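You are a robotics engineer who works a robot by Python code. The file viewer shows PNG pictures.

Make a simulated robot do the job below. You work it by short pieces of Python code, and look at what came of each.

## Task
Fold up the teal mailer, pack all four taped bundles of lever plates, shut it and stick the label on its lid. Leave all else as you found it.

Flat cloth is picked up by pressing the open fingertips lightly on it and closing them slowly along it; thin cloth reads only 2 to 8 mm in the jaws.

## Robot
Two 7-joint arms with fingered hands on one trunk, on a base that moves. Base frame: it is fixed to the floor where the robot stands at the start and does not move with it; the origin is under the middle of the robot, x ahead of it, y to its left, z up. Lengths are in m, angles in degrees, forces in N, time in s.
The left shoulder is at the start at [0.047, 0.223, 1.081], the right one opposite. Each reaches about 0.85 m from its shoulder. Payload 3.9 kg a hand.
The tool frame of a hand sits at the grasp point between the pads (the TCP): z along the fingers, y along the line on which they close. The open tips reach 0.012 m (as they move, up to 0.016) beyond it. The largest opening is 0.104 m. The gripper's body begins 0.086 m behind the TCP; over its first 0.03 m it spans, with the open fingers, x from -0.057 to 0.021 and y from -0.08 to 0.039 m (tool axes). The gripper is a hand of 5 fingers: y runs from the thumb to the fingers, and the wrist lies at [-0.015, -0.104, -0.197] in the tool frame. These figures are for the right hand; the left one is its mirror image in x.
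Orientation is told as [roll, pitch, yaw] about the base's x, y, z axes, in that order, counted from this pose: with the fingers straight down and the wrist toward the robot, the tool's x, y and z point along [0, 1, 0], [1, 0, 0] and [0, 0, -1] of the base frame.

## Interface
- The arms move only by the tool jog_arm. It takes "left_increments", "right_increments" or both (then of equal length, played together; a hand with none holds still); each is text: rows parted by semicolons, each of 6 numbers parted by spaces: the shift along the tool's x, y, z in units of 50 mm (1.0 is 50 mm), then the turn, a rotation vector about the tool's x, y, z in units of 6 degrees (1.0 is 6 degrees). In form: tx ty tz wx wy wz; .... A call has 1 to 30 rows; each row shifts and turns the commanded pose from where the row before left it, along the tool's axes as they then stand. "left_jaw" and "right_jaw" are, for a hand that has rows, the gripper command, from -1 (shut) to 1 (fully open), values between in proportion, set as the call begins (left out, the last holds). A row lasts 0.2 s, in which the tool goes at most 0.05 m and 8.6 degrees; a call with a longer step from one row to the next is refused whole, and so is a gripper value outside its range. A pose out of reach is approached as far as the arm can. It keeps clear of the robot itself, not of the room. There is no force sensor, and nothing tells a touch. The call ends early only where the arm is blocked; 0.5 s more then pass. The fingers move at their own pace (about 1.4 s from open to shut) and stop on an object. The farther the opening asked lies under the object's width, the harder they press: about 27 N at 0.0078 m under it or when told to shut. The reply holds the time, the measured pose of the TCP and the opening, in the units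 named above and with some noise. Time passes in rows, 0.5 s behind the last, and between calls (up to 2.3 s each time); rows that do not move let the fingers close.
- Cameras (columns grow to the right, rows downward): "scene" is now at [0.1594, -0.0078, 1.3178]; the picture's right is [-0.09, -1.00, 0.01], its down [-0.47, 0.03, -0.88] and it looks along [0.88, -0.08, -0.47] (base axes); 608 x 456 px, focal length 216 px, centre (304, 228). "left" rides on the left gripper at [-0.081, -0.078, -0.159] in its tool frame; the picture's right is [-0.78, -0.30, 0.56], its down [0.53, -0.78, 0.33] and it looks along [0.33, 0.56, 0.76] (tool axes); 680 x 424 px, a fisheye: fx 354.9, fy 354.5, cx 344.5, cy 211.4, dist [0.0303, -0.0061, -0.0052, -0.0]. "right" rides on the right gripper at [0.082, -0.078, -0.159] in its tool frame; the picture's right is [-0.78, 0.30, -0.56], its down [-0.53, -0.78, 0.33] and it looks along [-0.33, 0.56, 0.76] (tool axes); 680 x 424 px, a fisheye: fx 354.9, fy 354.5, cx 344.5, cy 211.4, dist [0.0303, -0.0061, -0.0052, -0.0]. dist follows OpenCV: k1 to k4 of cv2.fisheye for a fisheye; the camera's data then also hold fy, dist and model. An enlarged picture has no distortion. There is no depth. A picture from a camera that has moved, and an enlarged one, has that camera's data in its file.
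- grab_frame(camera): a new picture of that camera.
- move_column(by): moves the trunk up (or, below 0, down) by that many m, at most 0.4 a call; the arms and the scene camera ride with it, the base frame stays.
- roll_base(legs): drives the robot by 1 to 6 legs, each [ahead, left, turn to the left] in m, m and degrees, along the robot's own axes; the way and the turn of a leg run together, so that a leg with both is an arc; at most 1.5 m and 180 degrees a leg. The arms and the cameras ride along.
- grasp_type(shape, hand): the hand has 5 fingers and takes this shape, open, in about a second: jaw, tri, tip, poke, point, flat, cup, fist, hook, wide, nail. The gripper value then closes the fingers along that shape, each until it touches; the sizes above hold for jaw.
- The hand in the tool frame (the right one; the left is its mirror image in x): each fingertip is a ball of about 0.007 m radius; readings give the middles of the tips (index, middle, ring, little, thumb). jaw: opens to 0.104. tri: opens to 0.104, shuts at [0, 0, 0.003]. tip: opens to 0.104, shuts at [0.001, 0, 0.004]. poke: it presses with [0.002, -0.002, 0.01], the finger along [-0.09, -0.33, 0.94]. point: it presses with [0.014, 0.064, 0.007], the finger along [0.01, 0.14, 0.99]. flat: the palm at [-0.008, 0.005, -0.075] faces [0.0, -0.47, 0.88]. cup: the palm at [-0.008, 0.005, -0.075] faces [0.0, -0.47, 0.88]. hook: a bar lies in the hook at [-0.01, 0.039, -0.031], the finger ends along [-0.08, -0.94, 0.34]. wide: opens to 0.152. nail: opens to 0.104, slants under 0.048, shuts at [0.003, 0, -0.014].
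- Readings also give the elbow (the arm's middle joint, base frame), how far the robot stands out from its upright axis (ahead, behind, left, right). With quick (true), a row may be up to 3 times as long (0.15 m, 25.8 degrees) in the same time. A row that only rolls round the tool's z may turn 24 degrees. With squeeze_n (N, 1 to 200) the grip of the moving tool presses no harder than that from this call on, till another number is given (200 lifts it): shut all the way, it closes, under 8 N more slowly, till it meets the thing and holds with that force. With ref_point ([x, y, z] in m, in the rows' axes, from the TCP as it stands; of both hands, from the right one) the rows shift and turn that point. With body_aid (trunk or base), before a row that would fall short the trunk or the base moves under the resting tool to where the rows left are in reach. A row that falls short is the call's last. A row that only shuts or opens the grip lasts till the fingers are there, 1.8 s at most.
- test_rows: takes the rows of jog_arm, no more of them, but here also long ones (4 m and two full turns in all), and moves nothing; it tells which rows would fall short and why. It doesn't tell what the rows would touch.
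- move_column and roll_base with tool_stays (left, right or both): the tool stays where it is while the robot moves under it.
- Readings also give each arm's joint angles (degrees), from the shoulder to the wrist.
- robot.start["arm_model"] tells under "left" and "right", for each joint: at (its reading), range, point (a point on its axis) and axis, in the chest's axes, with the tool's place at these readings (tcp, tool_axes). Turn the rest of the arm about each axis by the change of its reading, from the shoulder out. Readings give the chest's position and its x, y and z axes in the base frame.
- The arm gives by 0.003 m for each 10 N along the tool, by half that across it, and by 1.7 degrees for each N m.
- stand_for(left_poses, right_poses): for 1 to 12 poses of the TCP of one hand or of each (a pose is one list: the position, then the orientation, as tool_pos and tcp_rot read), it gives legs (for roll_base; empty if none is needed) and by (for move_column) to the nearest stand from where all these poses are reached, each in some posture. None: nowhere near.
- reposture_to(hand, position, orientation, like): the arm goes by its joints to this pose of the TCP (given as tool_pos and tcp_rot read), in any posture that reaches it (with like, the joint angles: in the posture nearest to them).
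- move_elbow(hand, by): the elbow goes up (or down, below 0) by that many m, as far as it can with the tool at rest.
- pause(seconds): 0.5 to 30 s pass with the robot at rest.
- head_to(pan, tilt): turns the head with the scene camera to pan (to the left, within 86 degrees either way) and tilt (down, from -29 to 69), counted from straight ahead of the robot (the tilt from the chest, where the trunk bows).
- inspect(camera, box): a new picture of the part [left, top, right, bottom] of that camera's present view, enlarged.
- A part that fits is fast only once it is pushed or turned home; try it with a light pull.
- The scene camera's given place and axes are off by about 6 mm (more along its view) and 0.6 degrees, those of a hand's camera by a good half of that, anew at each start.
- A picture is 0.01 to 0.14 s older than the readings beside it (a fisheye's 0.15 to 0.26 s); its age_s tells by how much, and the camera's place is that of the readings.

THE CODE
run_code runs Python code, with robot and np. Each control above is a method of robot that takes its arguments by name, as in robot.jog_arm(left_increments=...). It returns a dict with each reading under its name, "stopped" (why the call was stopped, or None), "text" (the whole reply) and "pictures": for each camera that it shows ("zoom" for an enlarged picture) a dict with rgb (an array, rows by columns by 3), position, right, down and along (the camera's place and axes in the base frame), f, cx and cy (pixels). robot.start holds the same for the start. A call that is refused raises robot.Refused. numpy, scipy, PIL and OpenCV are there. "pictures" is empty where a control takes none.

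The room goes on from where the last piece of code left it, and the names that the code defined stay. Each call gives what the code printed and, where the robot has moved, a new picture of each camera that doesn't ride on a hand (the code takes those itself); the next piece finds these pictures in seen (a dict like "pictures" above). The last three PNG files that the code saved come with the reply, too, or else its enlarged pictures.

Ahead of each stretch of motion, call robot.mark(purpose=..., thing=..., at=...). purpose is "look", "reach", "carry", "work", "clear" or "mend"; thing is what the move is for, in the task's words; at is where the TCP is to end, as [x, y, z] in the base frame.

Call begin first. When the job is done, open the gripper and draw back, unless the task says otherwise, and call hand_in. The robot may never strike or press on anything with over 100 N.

Request:
begin()

```text
The code runs in /workdir/runs/start0.
time_s: 0.0
left_tool_pos: [0.5238, 0.3138, 0.9804]
left_tcp_rot: [0.1, 0.1, 0.0]
left_gripper_width: 0.1034
left_shape: jaw
left_fingertips: [[-0.0062, 0.0586, 0.0035], [0.0113, 0.0588, 0.0039], [0.028, 0.0595, 0.0003], [0.0429, 0.0569, -0.0193], [0.0002, -0.059, 0.0021]]
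left_joint angles: [58.7, 36.3, -9.2, 109.4, 41.4, -113.7, 20.4]
left_elbow: [0.2673, 0.4141, 0.9305]
right_tool_pos: [0.5259, -0.1571, 0.9694]
right_tcp_rot: [-0.1, 0.1, 0.1]
right_gripper_width: 0.1036
right_shape: jaw
right_fingertips: [[0.0062, 0.0576, 0.0031], [-0.0113, 0.0592, 0.0035], [-0.028, 0.059, 0.0], [-0.0437, 0.056, -0.0183], [0.0005, -0.0594, 0.0018]]
right_joint angles: [68.0, 25.4, -32.7, 112.0, 37.1, -115.2, 42.6]
right_elbow: [0.3167, -0.354, 0.9481]
trunk travel left (down, up): [-0.202, 0.189]
robot x, y, heading: [0.0008, 0.0009, -0.0]
stands out: [0.602, 0.414, 0.49, 0.428]
chest position: [0.0095, 0.0007, 1.085]
chest axes: [[0.9914, -0.0001, -0.1307], [0.0, 1.0, -0.0006], [0.1307, 0.0006, 0.9914]]
head pan, tilt: [-5.0, 20.3]
at 0 s; pictures: scene
```

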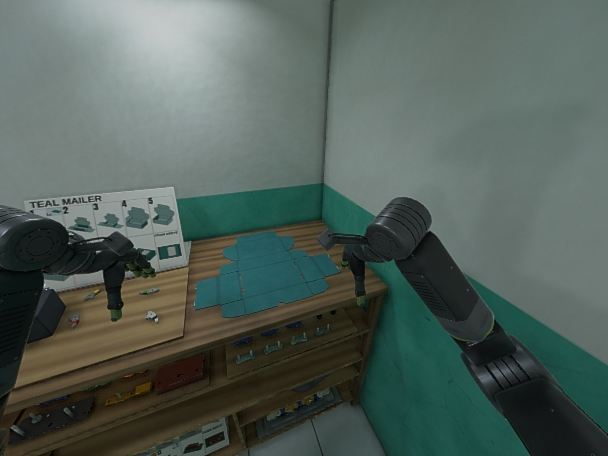

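```python
print(robot.start.keys())
print(robot.start['text'])
print(robot.start['arm_model'])
p=robot.start['pictures']['scene']
print({k:v for k,v in p.items() if k!='rgb'})
r=robot.inspect(camera='scene',box=[10,180,200,300])
r=robot.inspect(camera='scene',box=[180,215,360,335])
r=robot.inspect(camera='scene',box=[10,260,200,360])
```

```text
dict_keys(['stopped', 'text', 'time_s', 'left_tool_pos', 'left_tcp_rot', 'left_gripper_width', 'left_shape', 'left_fingertips', 'left_joint angles', 'left_elbow', 'right_tool_pos', 'right_tcp_rot', 'right_gripper_width', 'right_shape', 'right_fingertips', 'right_joint angles', 'right_elbow', 'trunk travel left (down, up)', 'robot x, y, heading', 'stands out', 'chest position', 'chest axes', 'head pan, tilt', 'pictures', 'arm_model'])
time_s: 0.0
left_tool_pos: [0.5238, 0.3138, 0.9804]
left_tcp_rot: [0.1, 0.1, 0.0]
left_gripper_width: 0.1034
left_shape: jaw
left_fingertips: [[-0.0062, 0.0586, 0.0035], [0.0113, 0.0588, 0.0039], [0.028, 0.0595, 0.0003], [0.0429, 0.0569, -0.0193], [0.0002, -0.059, 0.0021]]
left_joint angles: [58.7, 36.3, -9.2, 109.4, 41.4, -113.7, 20.4]
left_elbow: [0.2673, 0.4141, 0.9305]
right_tool_pos: [0.5259, -0.1571, 0.9694]
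right_tcp_rot: [-0.1, 0.1, 0.1]
right_gripper_width: 0.1036
right_shape: jaw
right_fingertips: [[0.0062, 0.0576, 0.0031], [-0.0113, 0.0592, 0.0035], [-0.028, 0.059, 0.0], [-0.0437, 0.056, -0.0183], [0.0005, -0.0594, 0.0018]]
right_joint angles: [68.0, 25.4, -32.7, 112.0, 37.1, -115.2, 42.6]
right_elbow: [0.3167, -0.354, 0.9481]
trunk travel left (down, up): [-0.202, 0.189]
robot x, y, heading: [0.0008, 0.0009, -0.0]
stands out: [0.602, 0.414, 0.49, 0.428]
chest position: [0.0095, 0.0007, 1.085]
chest axes: [[0.9914, -0.0001, -0.1307], [0.0, 1.0, -0.0006], [0.1307, 0.0006, 0.9914]]
head pan, tilt: [-5.0, 20.3]
{'left': {'at': [58.73, 36.31, -9.22, 109.38, 41.44, -113.72, 20.36], 'range': [[-66.0, 170.0], [-23.0, 147.0], [-147.0, 147.0], [2.0, 144.0], [-164.0, 164.0], [-115.0, 115.0], [-172.0, 172.0]], 'point': [[0.0377, 0.1529, 0.0005], [0.0377, 0.2224, 0.0006], [0.1055, 0.2806, -0.0404], [0.2755, 0.4139, -0.12], [0.3243, 0.3933, -0.0366], [0.392, 0.3278, 0.1462], [0.4306, 0.3278, 0.107]], 'axis': [[0.0001, -1.0, -0.0006], [0.5173, -0.0005, 0.8558], [-0.6896, -0.5924, 0.4165], [0.4173, -0.7951, -0.44], [-0.3294, 0.3189, -0.8887], [-0.2476, -0.9375, -0.2446], [-0.7016, -0.0006, 0.7126]], 'slides': [False, False, False, False, False, False, False], 'tcp': [0.5215, 0.3129, -0.0356], 'tool_axes': [[-0.0003, 1.0, 0.0005], [0.9913, 0.0002, 0.1315], [0.1315, 0.0005, -0.9913]]}, 'right': {'at': [67.95, 25.36, -32.7, 111.98, 37.1, -115.17, 42.64], 'range': [[-66.0, 170.0], [-23.0, 147.0], [-147.0, 147.0], [2.0, 144.0], [-164.0, 164.0], [-115.0, 115.0], [-172.0, 172.0]], 'point': [[0.0378, -0.1542, 0.0003], [0.0378, -0.2237, 0.0003], [0.1202, -0.2658, -0.0329], [0.323, -0.3541, -0.0965], [0.3596, -0.2992, -0.023], [0.3959, -0.1732, 0.1354], [0.4345, -0.1732, 0.0962]], 'axis': [[0.0001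, -1.0, -0.0006], [-0.3735, 0.0005, -0.9276], [0.8383, -0.428, -0.3378], [-0.1325, -0.7609, 0.6353], [0.1766, 0.6125, 0.7705], [0.4827, -0.7361, 0.4745], [0.7012, 0.0002, -0.713]], 'slides': [False, False, False, False, False, False, False], 'tcp': [0.5253, -0.1581, -0.0464], 'tool_axes': [[0.0003, 1.0, 0.0006], [0.9914, -0.0004, 0.1309], [0.1309, 0.0005, -0.9914]]}}
{'position': array([ 0.1594, -0.0078,  1.3178]), 'right': array([-0.086 , -0.9962,  0.0119]), 'down': array([-0.4659,  0.0296, -0.8844]), 'along': array([ 0.8807, -0.0816, -0.4667]), 'f': 216.5, 'cx': 304.0, 'cy': 228.0, 'age_s': 0.116}
at 0 s; pictures: 002_zoom.png, 003_zoom.png, 004_zoom.png
```

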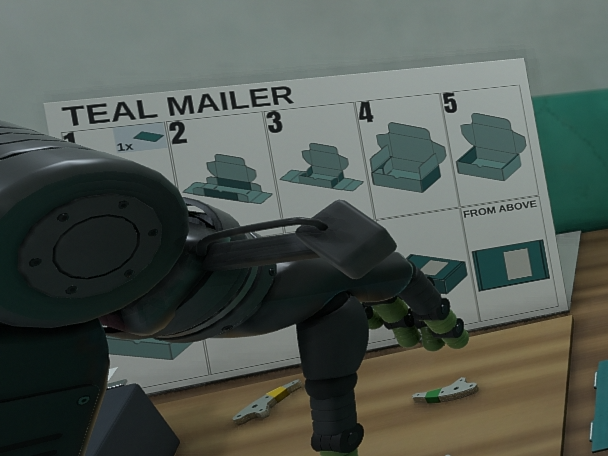

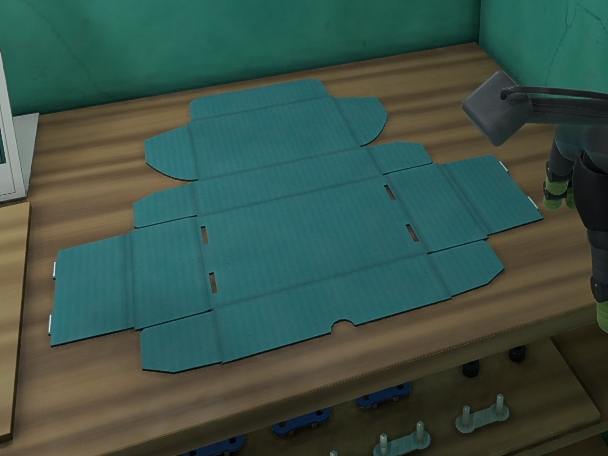

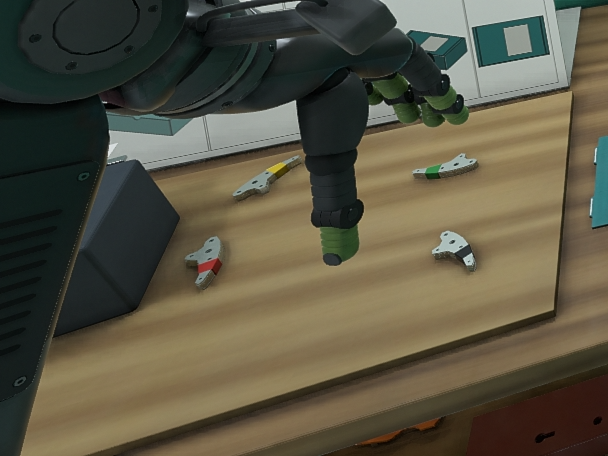

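```python
from PIL import Image
def save(r,name):
    Image.fromarray(r['rgb']).save(name)
def meta(p): return {k:v for k,v in p.items() if k!='rgb'}
rl=robot.grab_frame(camera='left'); rr=robot.grab_frame(camera='right')
print(rl['pictures'].keys())
L0=rl['pictures']['left']; R0=rr['pictures']['right']
print(meta(L0)); print(meta(R0))
save(L0,'l.png'); save(R0,'r.png')
```

```text
dict_keys(['left'])
{'position': array([0.4455, 0.2317, 1.1384]), 'right': array([-0.2961, -0.7762, -0.5565]), 'down': array([-0.777 ,  0.5346, -0.3322]), 'along': array([ 0.5554,  0.334 , -0.7615]), 'f': 354.9, 'cx': 344.5, 'cy': 211.4, 'fy': 354.5, 'dist': array([ 0.0303, -0.0061, -0.0052, -0.    ]), 'model': 'fisheye', 'age_s': 0.162}
{'position': array([ 0.4486, -0.0747,  1.1299]), 'right': array([ 0.2971, -0.7763,  0.5559]), 'down': array([-0.7774, -0.5346, -0.3312]), 'along': array([ 0.5543, -0.3337, -0.7624]), 'f': 354.9, 'cx': 344.5, 'cy': 211.4, 'fy': 354.5, 'dist': array([ 0.0303, -0.0061, -0.0052, -0.    ]), 'model': 'fisheye', 'age_s': 0.185}
at 0 s; pictures: l.png, r.png
```

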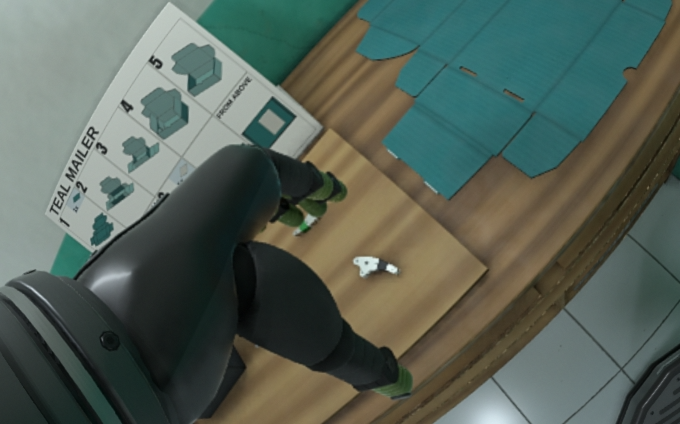

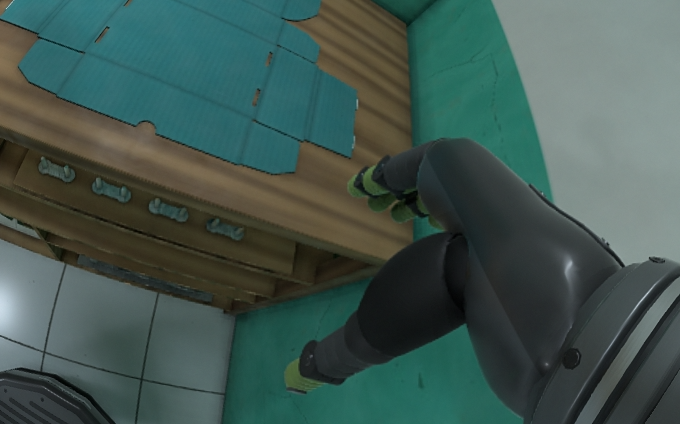

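```python
a=robot.inspect(camera='left',box=[40,0,330,260])
z=a['pictures']['zoom']; print(meta(z), z['rgb'].shape)
a=robot.inspect(camera='left',box=[60,110,200,260])
a=robot.inspect(camera='left',box=[125,20,325,160])
```

```text
{'position': array([0.4455, 0.2317, 1.1384]), 'right': array([-0.2961, -0.7762, -0.5565]), 'down': array([-0.777 ,  0.5346, -0.3322]), 'along': array([ 0.5554,  0.334 , -0.7615]), 'f': 518.4, 'cx': 701.2, 'cy': 536.6, 'age_s': 0.162} (680, 680, 3)
at 0 s; pictures: 007_zoom.png, 008_zoom.png, 009_zoom.png
```

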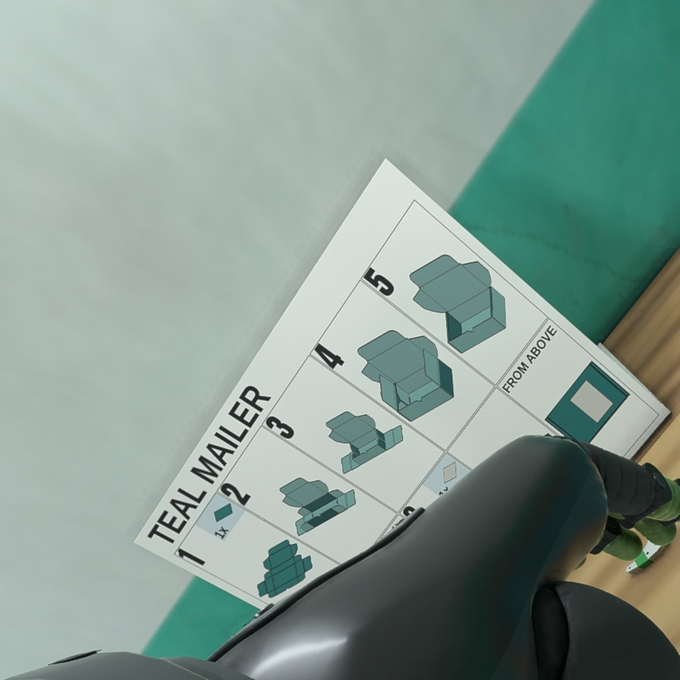

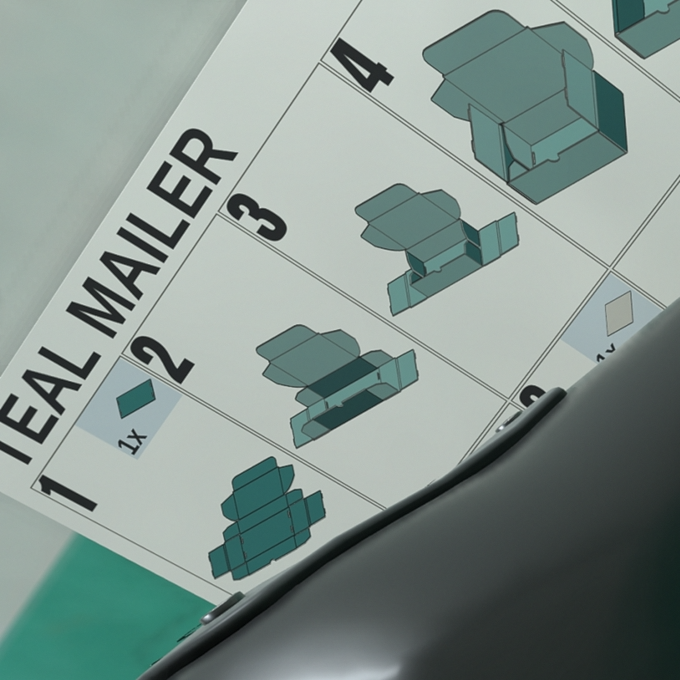

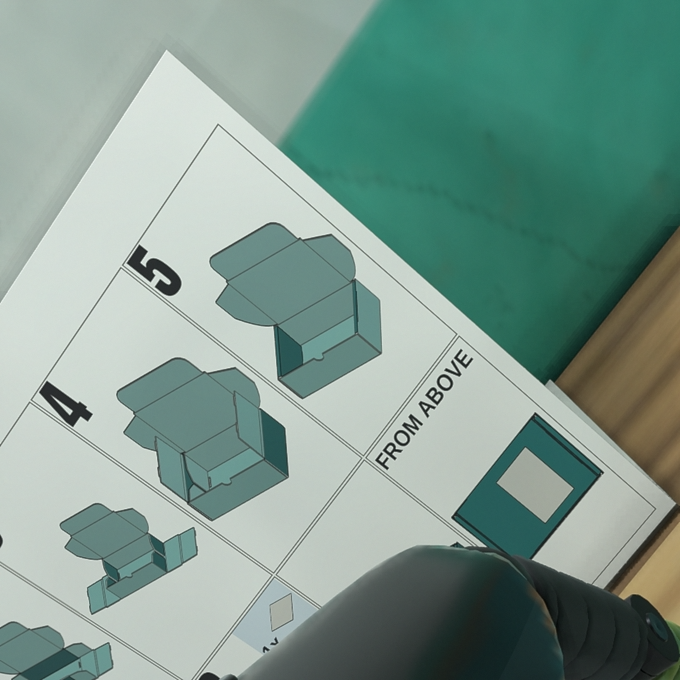

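```python
a=robot.inspect(camera='scene',box=[60,195,130,247])
a=robot.inspect(camera='scene',box=[115,185,195,245])
a=robot.inspect(camera='scene',box=[120,225,195,281])
```

```text
at 0 s; pictures: 010_zoom.png, 011_zoom.png, 012_zoom.png
```

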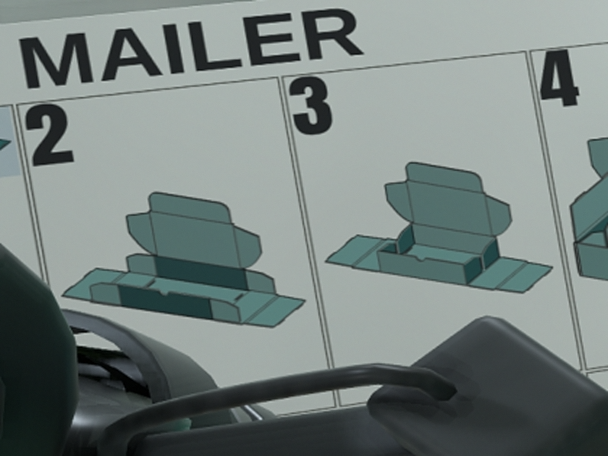

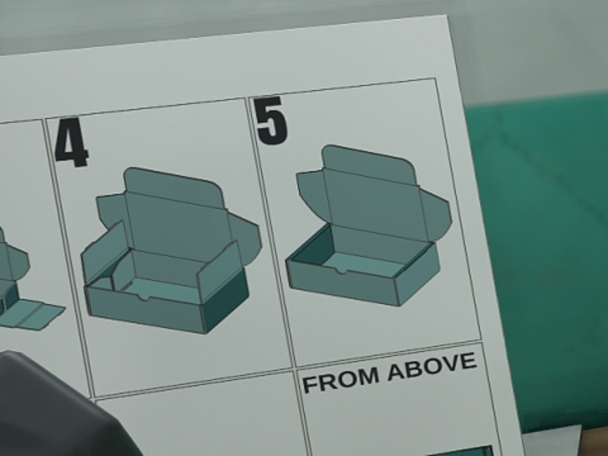

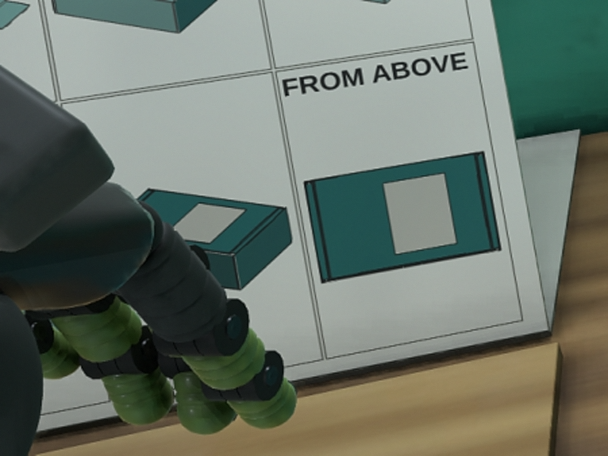

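```python
import cv2
from scipy.spatial.transform import Rotation as Rot
def ray(p,u,v):
    if p.get('model')=='fisheye':
        K=np.array([[p['f'],0,p['cx']],[0,p['fy'],p['cy']],[0,0,1.]])
        xy=cv2.fisheye.undistortPoints(np.array([[[u,v]]],float),K,np.array(p['dist'],float))[0,0]
    else:
        xy=[(u-p['cx'])/p['f'],(v-p['cy'])/p['f']]
    d=np.array(p['right'])*xy[0]+np.array(p['down'])*xy[1]+np.array(p['along'])
    return np.array(p['position']),d/np.linalg.norm(d)
def proj(p,P):
    P=np.atleast_2d(np.array(P,float))-p['position']
    c=np.stack([P@p['right'],P@p['down'],P@p['along']],1)
    if p.get('model')=='fisheye':
        r=np.hypot(c[:,0],c[:,1]); th=np.arctan2(r,c[:,2]); k=p['dist']
        td=th*(1+k[0]*th**2+k[1]*th**4+k[2]*th**6+k[3]*th**8)
        s=td/np.maximum(r,1e-9)
        return np.stack([p['f']*c[:,0]*s+p['cx'],p['fy']*c[:,1]*s+p['cy']],1)
    return np.stack([p['f']*c[:,0]/c[:,2]+p['cx'],p['f']*c[:,1]/c[:,2]+p['cy']],1)
def onz(p,u,v,z):
    o,d=ray(p,u,v); return o+d*(z-o[2])/d[2]
def tri(*obs):
    A=np.zeros((3,3));b=np.zeros(3);rs=[]
    for p,u,v in obs:
        o,d=ray(p,u,v);M=np.eye(3)-np.outer(d,d);A+=M;b+=M@o;rs.append((o,M))
    X=np.linalg.solve(A,b)
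    return X,[round(float(np.linalg.norm(M@(X-o))),4) for o,M in rs]
def zoom(cam,box):
    return robot.inspect(camera=cam,box=[int(b) for b in box])['pictures']['zoom']
np.set_printoptions(precision=4,suppress=True,linewidth=150)
ZS=zoom('scene',[185,220,345,340])
ZL=zoom('left',[350,0,680,230])
ZR=zoom('right',[10,0,370,190])
for z in (ZS,ZL,ZR): print(meta(z),z['rgb'].shape)
```

```text
{'position': array([ 0.1594, -0.0078,  1.3178]), 'right': array([-0.086 , -0.9962,  0.0119]), 'down': array([-0.4659,  0.0296, -0.8844]), 'along': array([ 0.8807, -0.0816, -0.4667]), 'f': 822.5, 'cx': 452.2, 'cy': 30.4, 'age_s': 0.116} (456, 608, 3)
{'position': array([0.4455, 0.2317, 1.1384]), 'right': array([-0.2961, -0.7762, -0.5565]), 'down': array([-0.777 ,  0.5346, -0.3322]), 'along': array([ 0.5554,  0.334 , -0.7615]), 'f': 415.9, 'cx': -6.7, 'cy': 541.0, 'age_s': 0.162} (680, 680, 3)
{'position': array([ 0.4486, -0.0747,  1.1299]), 'right': array([ 0.2971, -0.7763,  0.5559]), 'down': array([-0.7774, -0.5346, -0.3312]), 'along': array([ 0.5543, -0.3337, -0.7624]), 'f': 395.2, 'cx': 647.9, 'cy': 556.7, 'age_s': 0.185} (680, 680, 3)
at 0 s; pictures: 013_zoom.png, 014_zoom.png, 015_zoom.png
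```

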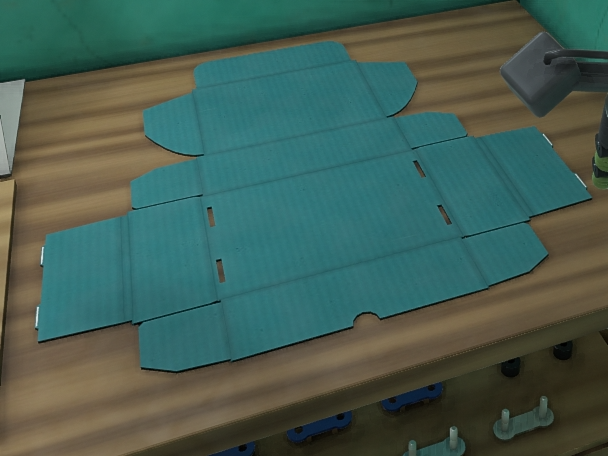

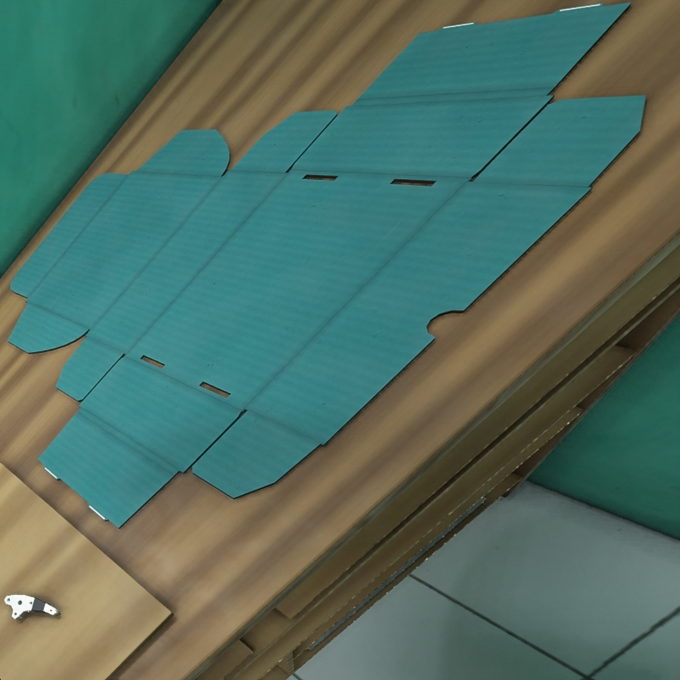

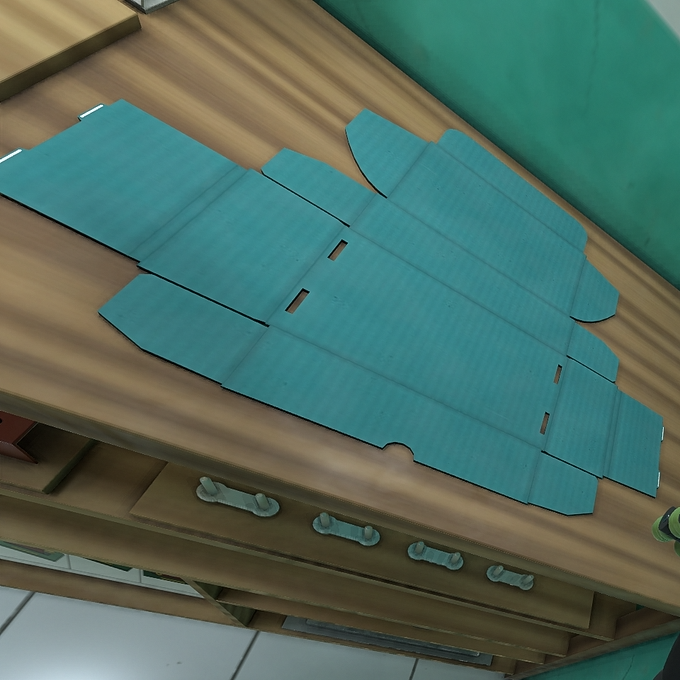

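```python
pts={
'slotLF':[(ZS,220.5,270.5),(ZL,215,389.5),(ZR,297.5,300.5)],
'slotLB':[(ZS,211,216.5),(ZL,153,361.5),(ZR,338.5,250)],
'slotRF':[(ZS,445.5,214.5),(ZL,413,182.5),(ZR,545,423)],
'slotRB':[(ZS,419.5,168.5),(ZL,320.5,178),(ZR,558.5,374)],
'LinnerF':[(ZS,38.5,341),(ZL,120,527)],
'LinnerB':[(ZS,47,234.5),(ZL,38.5,460),(ZR,121,99.5)],
'RinnerF':[(ZS,592,198.5),(ZL,630,3),(ZR,656,496)],
'earFL':[(ZS,141.5,368),(ZL,234,497.5),(ZR,98.5,313)],
'earFR':[(ZS,548.5,254),(ZL,645,96),(ZR,593,513)],
}
for k,o in pts.items(): print(k,*tri(*o))
```

```text
slotLF [0.6849 0.1356 0.8167] [0.0026, 0.0048, 0.0023]
slotLB [0.754  0.1545 0.816 ] [0.003, 0.0054, 0.0024]
slotRF [ 0.7403 -0.0561  0.8155] [0.0045, 0.0049, 0.0011]
slotRB [ 0.8093 -0.0368  0.8154] [0.0048, 0.0057, 0.001]
LinnerF [0.6163 0.2576 0.8226] [0.0023, 0.0023]
LinnerB [0.7406 0.2935 0.816 ] [0.0028, 0.006, 0.0032]
RinnerF [ 0.754  -0.1959  0.8148] [0.0042, 0.0043, 0.001]
earFL [0.5923 0.1778 0.816 ] [0.0016, 0.0036, 0.0024]
earFR [ 0.6837 -0.1408  0.8149] [0.0044, 0.004, 0.0007]
at 0 s; pictures: none, as the robot has not moved
```

```python
from PIL import ImageDraw
def rectify(p,O,ang,xr,yr,z,res=0.0005,grid=0.02):
    # image: up = +bx, right = -by
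    c,s=np.cos(np.radians(ang)),np.sin(np.radians(ang))
    xs=np.arange(xr[1],xr[0],-res); ys=np.arange(yr[1],yr[0],-res)
    X,Y=np.meshgrid(xs,ys,indexing='ij')
    P=np.stack([O[0]+c*X-s*Y,O[1]+s*X+c*Y,np.full_like(X,z)],-1).reshape(-1,3)
    uv=proj(p,P).reshape(X.shape+(2,)).astype(np.float32)
    im=cv2.remap(p['rgb'],uv[...,0]-0.5*0,uv[...,1]-0.5*0,cv2.INTER_CUBIC)
    I=Image.fromarray(im);d=ImageDraw.Draw(I)
    if grid:
        for x in np.arange(np.ceil(xr[0]/grid)*grid,xr[1],grid):
            v=(xr[1]-x)/res; d.line([0,v,8,v],fill=(255,255,0)); d.text((10,v-5),'%d'%round(x*1000),fill=(255,255,0))
        for y in np.arange(np.ceil(yr[0]/grid)*grid,yr[1],grid):
            u=(yr[1]-y)/res; d.line([u,0,u,8],fill=(255,255,0)); d.text((u-8,10),'%d'%round(y*1000),fill=(255,255,0))
        for x in np.arange(np.ceil(xr[0]/grid)*grid,xr[1],grid):
            for y in np.arange(np.ceil(yr[0]/grid)*grid,yr[1],grid):
                d.point([( (yr[1]-y)/res,(xr[1]-x)/res)],fill=(255,255,0))
    return I
S=np.array([tri(*pts[k])[0] for k in ['slotLF','slotLB','slotRF','slotRB']])
O=S.mean(0); print(O)
v=(S[0]+S[1]-S[2]-S[3])/2; print(np.degrees(np.arctan2(-v[0],v[1])),np.linalg.norm(v))
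ANG=16.1
for n,z in (('a',ZS),('b',ZL),('c',ZR)):
    rectify(z,O,ANG,(-0.2,0.36),(-0.3,0.3),0.816).save(n+'.png')
```

```text
[0.7471 0.0493 0.8159]
16.11536913061896 0.19930791644905788
at 0 s; pictures: a.png, b.png, c.png
```

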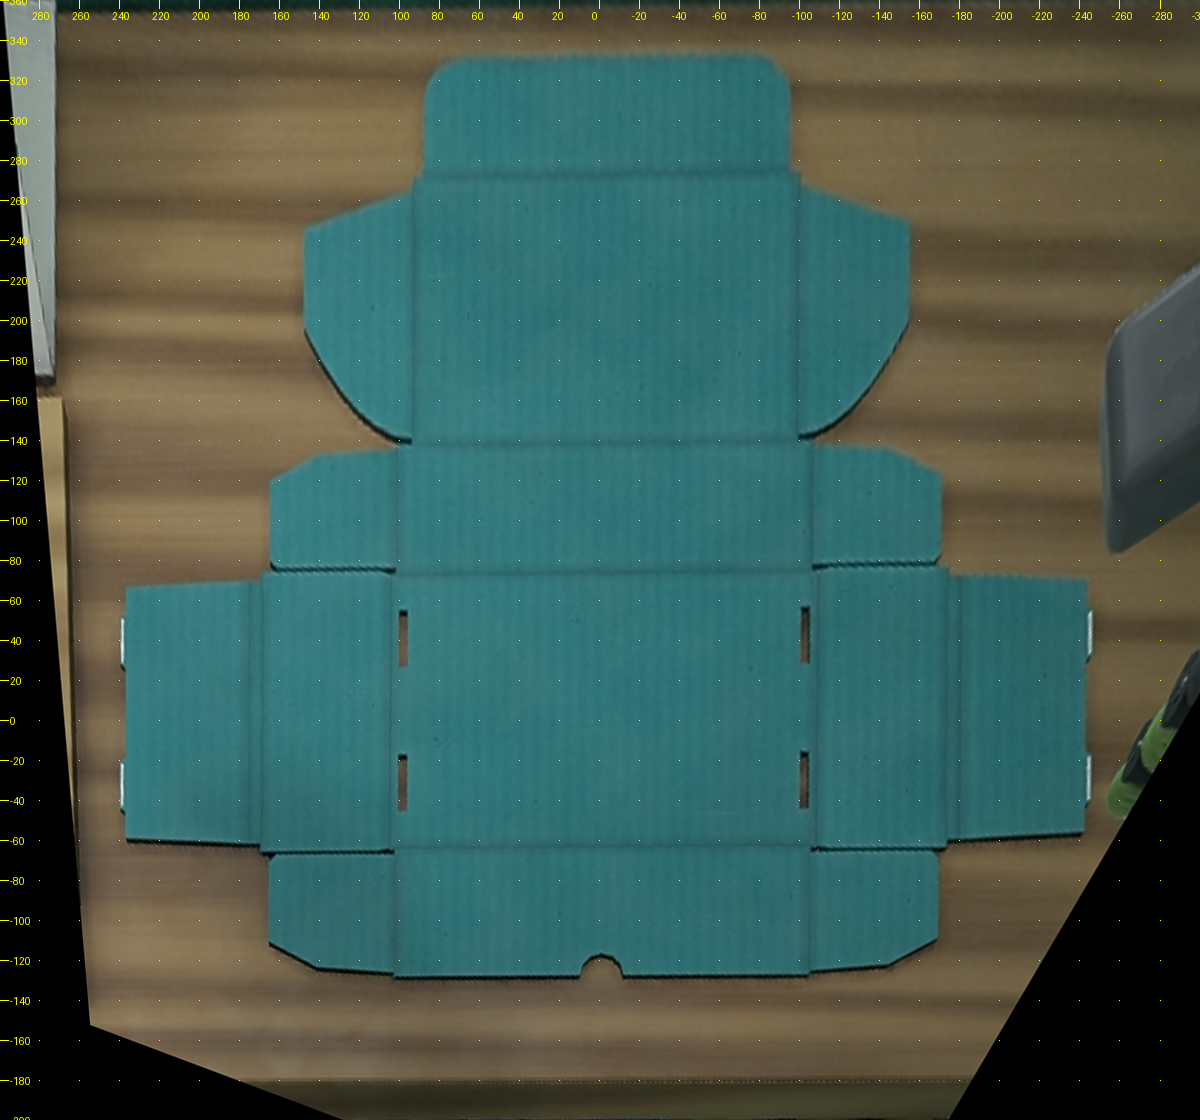

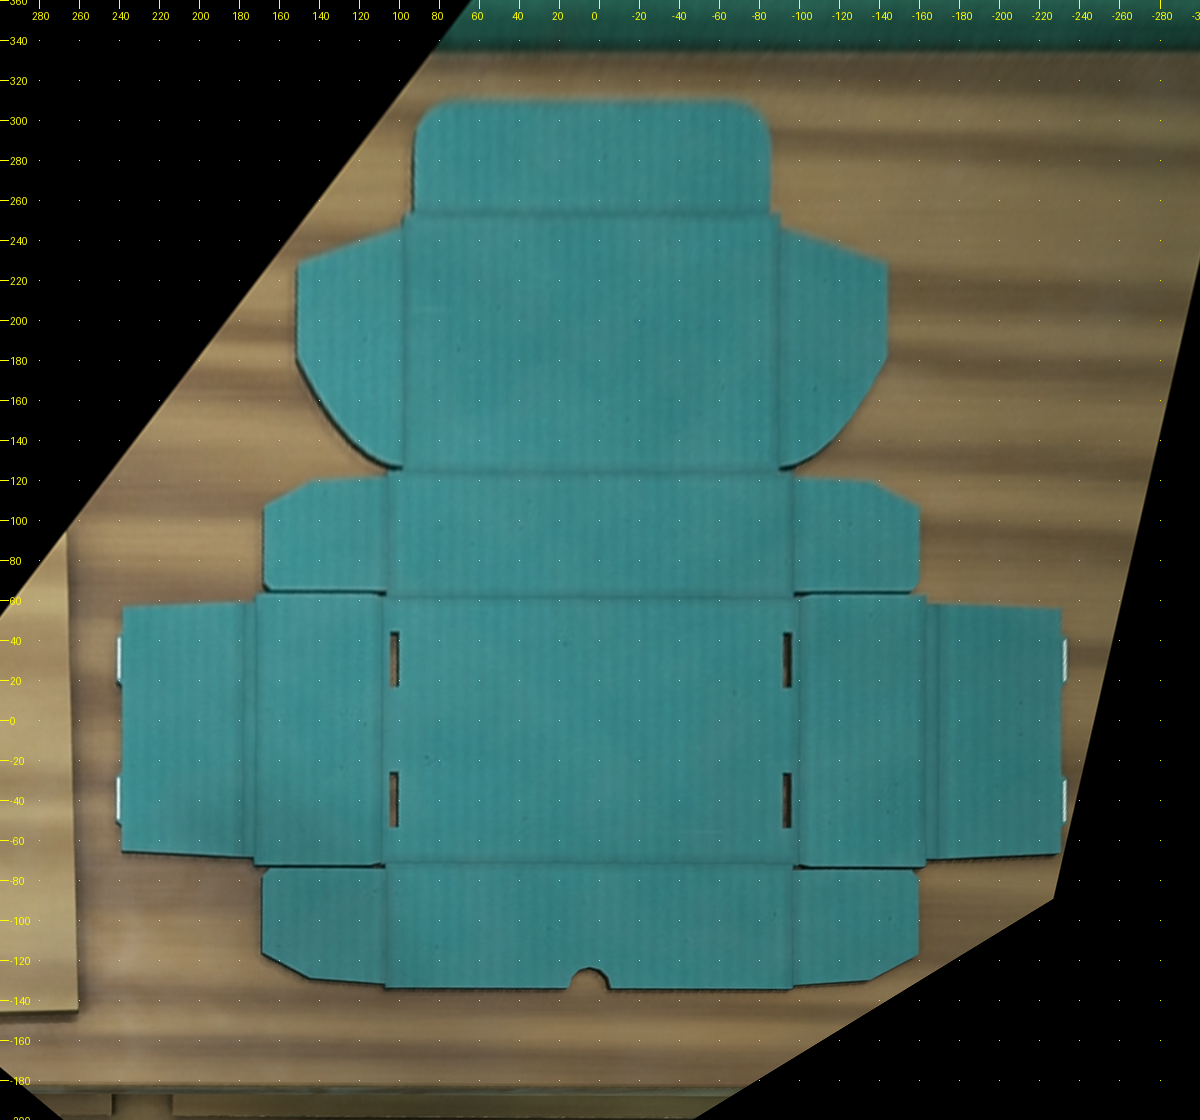

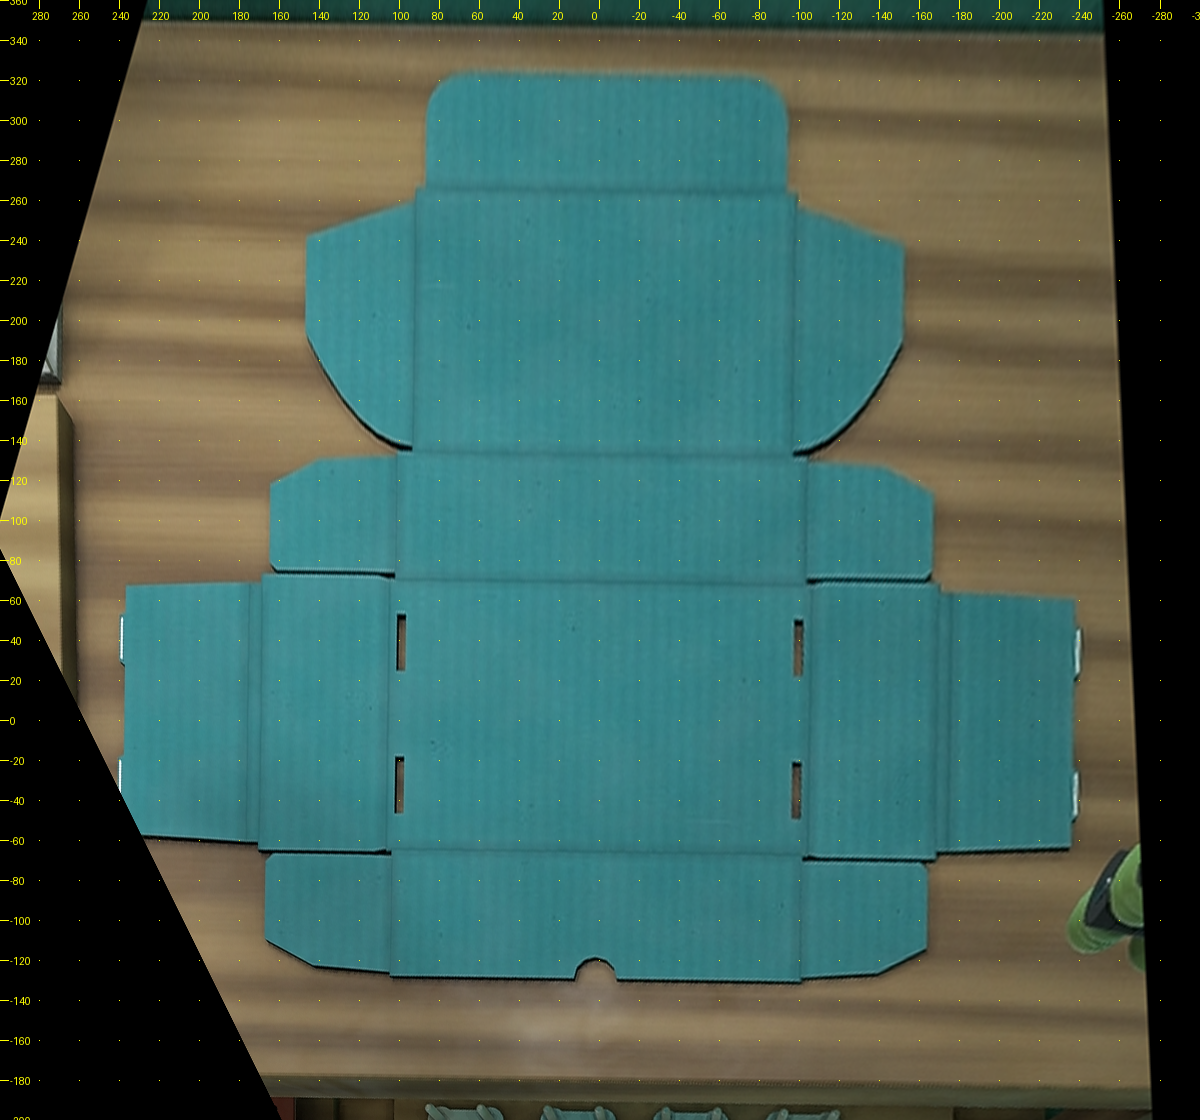

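```python
S0=robot.start['pictures']['scene']
def toB(P,O=O,ang=ANG):
    c,s=np.cos(np.radians(ang)),np.sin(np.radians(ang)); d=np.array(P)[:2]-O[:2]
    return np.array([c*d[0]+s*d[1],-s*d[0]+c*d[1],P[2]])
print('corner back right',toB(onz(S0,322,218,0.814)))
print('front right',toB(onz(S0,387,288,0.814)))
print('robot',toB([0,0,0]))
print('wall floor',toB(onz(S0,362,403,0.0)),toB(onz(S0,386,455,0.0)))
print('green top',[toB(onz(S0,u,v,1.0)) for u,v in[(324,184),(607,383)]])
for u,v in [(75,320),(92,295),(150,292),(152,316),(45,315)]: print(toB(onz(S0,u,v,0.835)))
rectify(S0,O,ANG,(-0.3,0.4),(-0.5,0.9),0.815,res=0.0012,grid=0.05).save('a.png')
z=zoom('right',[270,330,340,400]); save(z,'b.png')
z=zoom('right',[335,150,445,240]); save(z,'c.png')
```

```text
corner back right [ 0.3847 -0.3751  0.814 ]
front right [-0.1786 -0.3454  0.814 ]
robot [-0.7315  0.1598  0.    ]
wall floor [-0.1643 -0.3898 -0.    ] [-0.3653 -0.3763  0.    ]
green top [array([ 0.3975, -0.382 ,  1.    ]), array([-0.5786, -0.3366,  1.    ])]
[-0.0066  0.5212  0.835 ]
[0.0865 0.519  0.835 ]
[0.0414 0.3623 0.835 ]
[-0.0616  0.3376  0.835 ]
[0.0408 0.603  0.835 ]
at 0 s; pictures: a.png, b.png, c.png
```

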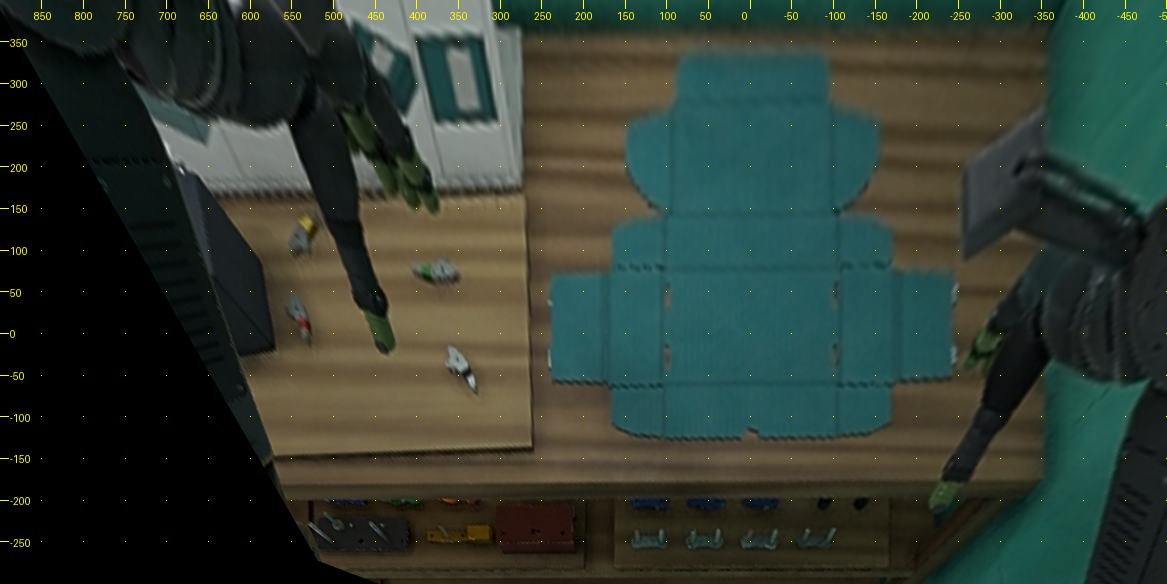

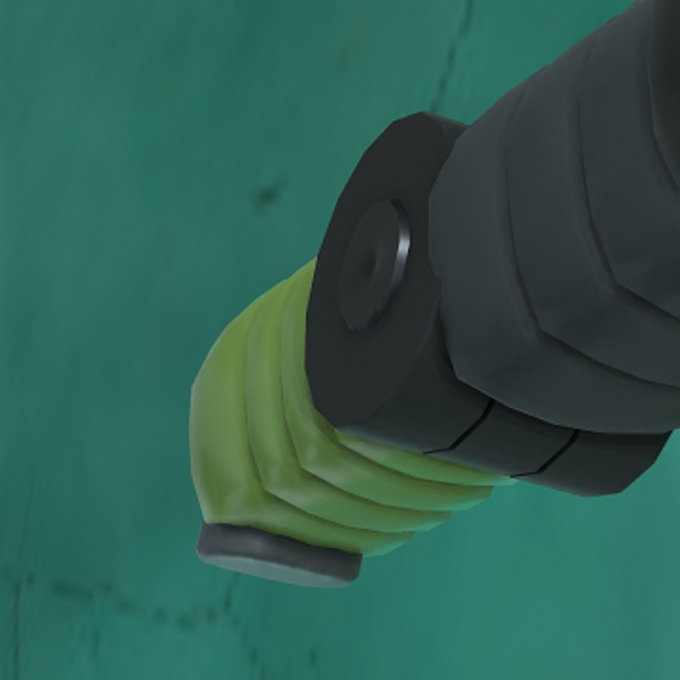

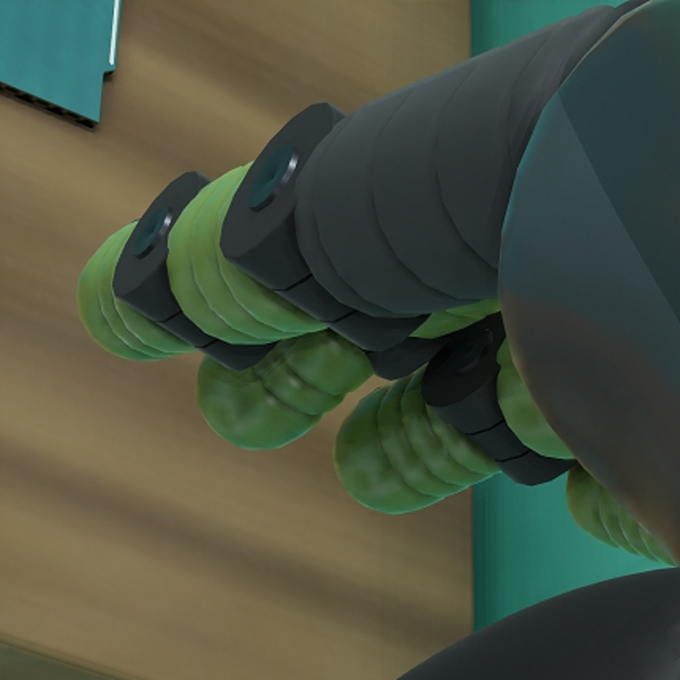

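```python
for z in (0.1,0.2,0.3):
    print(z,[onz(R0,u,v,z)[:2] for u,v in[(0,372),(20,368),(70,380),(105,403),(130,422)]],[onz(L0,u,v,z)[:2] for u,v in[(618,422),(630,388),(655,360),(679,345)]])
AM=robot.start['arm_model']
def fk(hand,q):
    m=AM[hand];R=np.eye(3);t=np.zeros(3);P=[];A=[]
    for i in range(7):
        p=np.array(m['point'][i]);a=np.array(m['axis'][i]);a=a/np.linalg.norm(a)
        P.append(R@p+t);A.append(R@a)
        Ri=Rot.from_rotvec(a*np.radians(q[i]-m['at'][i])).as_matrix()
        t=t+R@(p-Ri@p);R=R@Ri
    T=np.array(m['tool_axes']).T;u,_,vt=np.linalg.svd(T);T=u@vt
    return R@np.array(m['tcp'])+t,R@T,np.array(P),np.array(A)
R0T=np.array([[0,1,0],[1,0,0],[0,0,-1.]]).T
def rpy2R(r): return Rot.from_euler('xyz',r,degrees=True).as_matrix()@R0T
def R2rpy(R): return Rot.from_matrix(R@R0T.T).as_euler('xyz',degrees=True)
st=robot.start
C=np.array(st['chest axes']).T;cp=np.array(st['chest position'])
for h in('left','right'):
    p,R,P,A=fk(h,st[h+'_joint angles']);print(C@p+cp,R2rpy(C@R),C@P[3]+cp)
def W(x,y,z=0.0):
    c,s=np.cos(np.radians(ANG)),np.sin(np.radians(ANG)); return np.array([O[0]+c*x-s*y,O[1]+s*x+c*y,0.814+z])
print(robot.stand_for(left_poses=[list(W(0,0.05))+[0,0,16],list(W(0.13,0.15))+[0,0,16],list(W(0,0.2))+[0,0,-74]],right_poses=[list(W(-0.11,-0.05))+[0,0,16],list(W(0.13,-0.15))+[0,0,16],list(W(0,-0.1,0.03))+[0,0,106]])['text'])
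```

```text
0.1 [array([0.1807, 0.1985]), array([0.225 , 0.1521]), array([0.2744, 0.0169]), array([ 0.2668, -0.0914]), array([ 0.2507, -0.1714])] [array([0.1678, 0.1859]), array([0.2356, 0.1216]), array([0.2639, 0.0293]), array([ 0.2588, -0.0487])]
0.2 [array([0.2067, 0.172 ]), array([0.2467, 0.13  ]), array([0.2913, 0.008 ]), array([ 0.2845, -0.0898]), array([ 0.2699, -0.162 ])] [array([0.1946, 0.1903]), array([0.2558, 0.1322]), array([0.2814, 0.0488]), array([ 0.2767, -0.0217])]
0.3 [array([0.2327, 0.1455]), array([0.2684, 0.108 ]), array([ 0.3083, -0.0009]), array([ 0.3021, -0.0881]), array([ 0.2891, -0.1526])] [array([0.2213, 0.1947]), array([0.276 , 0.1428]), array([0.2989, 0.0683]), array([0.2947, 0.0053])]
[0.5219 0.3135 0.9813] [-0.0286 -0.0754  0.0655] [0.2669 0.4145 0.9296]
[ 0.5242 -0.1579  0.9708] [-0.0653 -0.0545 -0.025 ] [ 0.3171 -0.3537  0.9476]
legs: [[0.225, 0.075, 0.0]]
by: -0.1
at 0 s; pictures: scene
```

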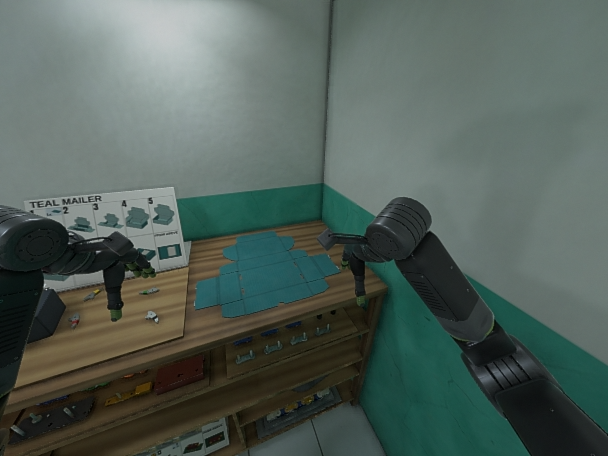

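```python
def ik(hand,p,R,q0,C,cp,iters=60,qref=None,wn=0.0):
    m=AM[hand];lo,hi=np.array(m['range']).T
    pc=C.T@(np.array(p)-cp);Rc=C.T@R;q=np.array(q0,float)
    for it in range(iters):
        t,T,P,A=fk(hand,q)
        e=np.r_[pc-t,0.3*Rot.from_matrix(Rc@T.T).as_rotvec()]
        if np.linalg.norm(e)<2e-4 and (qref is None or it>15): break
        J=np.vstack([np.cross(A,t-P).T,0.3*A.T])
        free=np.ones(7,bool)
        for k in range(3):
            Jf=J*free;Ji=Jf.T@np.linalg.inv(Jf@Jf.T+1e-4*np.eye(6));dq=Ji@e
            if qref is not None: dq+=(np.eye(7)*free-Ji@Jf)@(wn*np.radians(qref-q)*free)
            dq=np.degrees(dq);dq*=min(1,15/max(1e-9,abs(dq).max()))
            bad=((q+dq<lo)|(q+dq>hi))&free
            if not bad.any():break
            free&=~bad
        q=np.clip(q+dq,lo,hi)
    t,T,P,A=fk(hand,q)
    err=np.linalg.norm(np.r_[pc-t,0.3*Rot.from_matrix(Rc@T.T).as_rotvec()])
    return q,err,C@P[3]+cp
def Rb(roll=0,pitch=0,yaw=0,ang=None):
    # hand yawed first about vertical, then pitch about bench Y, roll about bench X
    a=ANG if ang is None else ang
    return (Rot.from_euler('z',a,degrees=True)*Rot.from_euler('x',roll,degrees=True)*Rot.from_euler('y',pitch,degrees=True)*Rot.from_euler('z',yaw,degrees=True)).as_matrix()@R0T
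def stand(bx,by,rel,dz,pitch=7.5):
    p=W(bx,by);C=(Rot.from_euler('z',ANG+rel,degrees=True)*Rot.from_euler('y',pitch,degrees=True)).as_matrix()
    return C,np.array([p[0],p[1],1.085+dz])
poses=[('right',(-0.11,-0.05,0),(0,0,0)),('right',(-0.05,-0.05,0.06),(0,30,0)),('right',(0.13,-0.15,0),(0,0,0)),('right',(0.13,-0.15,0),(25,0,0)),('right',(0.07,-0.15,0.05),(30,-30,0)),('right',(0,-0.1,0.03),(0,0,90)),('right',(0,-0.1,0.14),(0,0,90)),('right',(0,-0.22,0.0),(0,0,-90)),
('left',(0,0.05,0),(-25,0,0)),('left',(0.13,0.15,0),(0,0,0)),('left',(0,0.22,0),(0,0,-90)),('left',(0,0.1,0.14),(0,0,-90)),('left',(0,0.52,0.02),(0,0,0))]
for s in [(-0.53,0.17,-5,0),(-0.53,0.17,-5,0.1)]:
    C,cp=stand(*s);print(s)
    for h,p,r in poses:
        q,e,el=ik(h,W(*p),Rb(*r),st[h+'_joint angles'],C,cp)
        print(h,p,r,np.round(q),round(e,3),toB(el).round(2))
```

```text
(-0.53, 0.17, -5, 0)
right (-0.11, -0.05, 0) (0, 0, 0) [ 37.  39. -33. 130.  30. -96.  44.] 0.0 [-0.39 -0.27  0.86]
right (-0.05, -0.05, 0.06) (0, 30, 0) [  69.   28.  -42.   91.   56. -115.   37.] 0.0 [-0.26 -0.22  0.95]
right (0.13, -0.15, 0) (0, 0, 0) [ 65.  26. -34.  65.  37. -72.  12.] 0.0 [-0.26 -0.21  0.93]
right (0.13, -0.15, 0) (25, 0, 0) [ 62.  25. -20.  55.  56. -69.   2.] 0.0 [-0.27 -0.21  0.92]
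right (0.07, -0.15, 0.05) (30, -30, 0) [ 32.  36. -10.  98.  45. -45.  29.] 0.0 [-0.4  -0.26  0.85]
right (0, -0.1, 0.03) (0, 0, 90) [  66.   31.  -33.   66.   84. -101.  -70.] 0.0 [-0.27 -0.23  0.95]
right (0, -0.1, 0.14) (0, 0, 90) [  78.   29.  -30.   65.   86. -111.  -63.] 0.0 [-0.25 -0.23  1.  ]
right (0, -0.22, 0.0) (0, 0, -90) [  76.   38.  -68.   81.   39. -114.  115.] 0.0 [-0.28 -0.27  0.99]
left (0, 0.05, 0) (-25, 0, 0) [ 44.  -2. -38.  96.   9. -84.  57.] 0.0 [-0.27  0.35  0.83]
left (0.13, 0.15, 0) (0, 0, 0) [ 64.   0. -39.  66.  10. -83.  40.] 0.0 [-0.19  0.35  0.92]
left (0, 0.22, 0) (0, 0, -90) [ 55.  19. -29.  83.  69. -95. -48.] 0.0 [-0.22  0.46  0.88]
left (0, 0.1, 0.14) (0, 0, -90) [  75.    3.  -33.   74.   67. -100.  -33.] 0.0 [-0.16  0.37  0.97]
left (0, 0.52, 0.02) (0, 0, 0) [ 29.  42.   3. 109.  38. -91.  15.] 0.0 [-0.35  0.6   0.86]
(-0.53, 0.17, -5, 0.1)
right (-0.11, -0.05, 0) (0, 0, 0) [ 26.  40. -38. 122.  19. -79.  44.] 0.0 [-0.43 -0.27  0.94]
right (-0.05, -0.05, 0.06) (0, 30, 0) [  55.   25.  -38.   89.   44. -108.   31.] 0.0 [-0.29 -0.2   0.99]
right (0.13, -0.15, 0) (0, 0, 0) [ 59.  24. -36.  56.  36. -58.  10.] 0.0 [-0.28 -0.2   1.  ]
right (0.13, -0.15, 0) (25, 0, 0) [ 59.  22. -22.  42.  61. -57.  -9.] 0.0 [-0.27 -0.2   1.  ]
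right (0.07, -0.15, 0.05) (30, -30, 0) [ 28.  37. -19.  88.  47. -27.  26.] 0.0 [-0.42 -0.26  0.94]
right (0, -0.1, 0.03) (0, 0, 90) [ 60.  29. -37.  60.  83. -92. -80.] 0.0 [-0.29 -0.23  1.01]
right (0, -0.1, 0.14) (0, 0, 90) [  67.   30.  -33.   67.   85. -102.  -70.] 0.0 [-0.27 -0.23  1.05]
right (0, -0.22, 0.0) (0, 0, -90) [  49.   22.  -32.   74.   -1. -110.   96.] 0.0 [-0.31 -0.19  0.96]
left (0, 0.05, 0) (-25, 0, 0) [ 35.  -2. -37.  88.   4. -69.  54.] 0.0 [-0.31  0.35  0.9 ]
left (0.13, 0.15, 0) (0, 0, 0) [ 57.  -1. -39.  57.   5. -70.  41.] 0.0 [-0.22  0.35  0.98]
left (0, 0.22, 0) (0, 0, -90) [ 48.  18. -31.  76.  66. -85. -58.] 0.0 [-0.25  0.46  0.95]
left (0, 0.1, 0.14) (0, 0, -90) [ 64.   5. -36.  76.  64. -92. -39.] 0.0 [-0.19  0.38  1.02]
left (0, 0.52, 0.02) (0, 0, 0) [ 19.  38.   1. 103.  33. -76.  12.] 0.0 [-0.39  0.59  0.93]
at 0 s; pictures: none, as the robot has not moved
```

```python
tg=W(-0.52,0.17)[:2];a=np.radians(5.5)
leg=[float(np.cos(a)*tg[0]+np.sin(a)*tg[1]),float(-np.sin(a)*tg[0]+np.cos(a)*tg[1]),11.0];print(tg,leg)
robot.mark(purpose='reach',thing='teal mailer',at=[float(v) for v in W(0.0,0.0,0.16)])
r=robot.move_column(by=0.1,tool_stays='both');print(r['stopped'])
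r=robot.roll_base(legs=[leg]);print(r['stopped'])
r=robot.head_to(pan=-8,tilt=42);print(r['text']);cur=r
```

```text
[0.2004 0.0684] [0.20601969786542979, 0.048905198043316334, 11.0]
None
None
time_s: 5.7
left_tool_pos: [0.6656, 0.4714, 0.9793]
left_tcp_rot: [-0.1, 0.1, 10.5]
left_gripper_width: 0.1034
left_shape: jaw
left_fingertips: [[-0.0062, 0.0586, 0.0035], [0.0113, 0.0588, 0.0039], [0.028, 0.0595, 0.0003], [0.0429, 0.0569, -0.0193], [0.0002, -0.059, 0.0021]]
left_joint angles: [39.4, 35.5, -11.0, 105.5, 35.3, -97.0, 17.9]
left_elbow: [0.3259, 0.506, 0.9858]
right_tool_pos: [0.7539, 0.0081, 0.9681]
right_tcp_rot: [0.0, 0.2, 10.6]
right_gripper_width: 0.1039
right_shape: jaw
right_fingertips: [[0.0062, 0.0576, 0.0031], [-0.0113, 0.0592, 0.0035], [-0.028, 0.059, 0.0], [-0.0437, 0.056, -0.0183], [0.0005, -0.0594, 0.0018]]
right_joint angles: [51.0, 28.2, -38.2, 107.4, 30.0, -98.4, 42.0]
right_elbow: [0.522, -0.2469, 1.0055]
trunk travel left (down, up): [-0.302, 0.089]
robot x, y, heading: [0.2053, 0.0643, 10.9]
stands out: [0.603, 0.366, 0.486, 0.442]
chest position: [0.1876, 0.0634, 1.1877]
chest axes: [[0.9825, 0.1836, -0.0315], [-0.1837, 0.983, -0.0005], [0.0309, 0.0063, 0.9995]]
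head pan, tilt: [-8.0, 42.0]
at 6 s; pictures: scene
```

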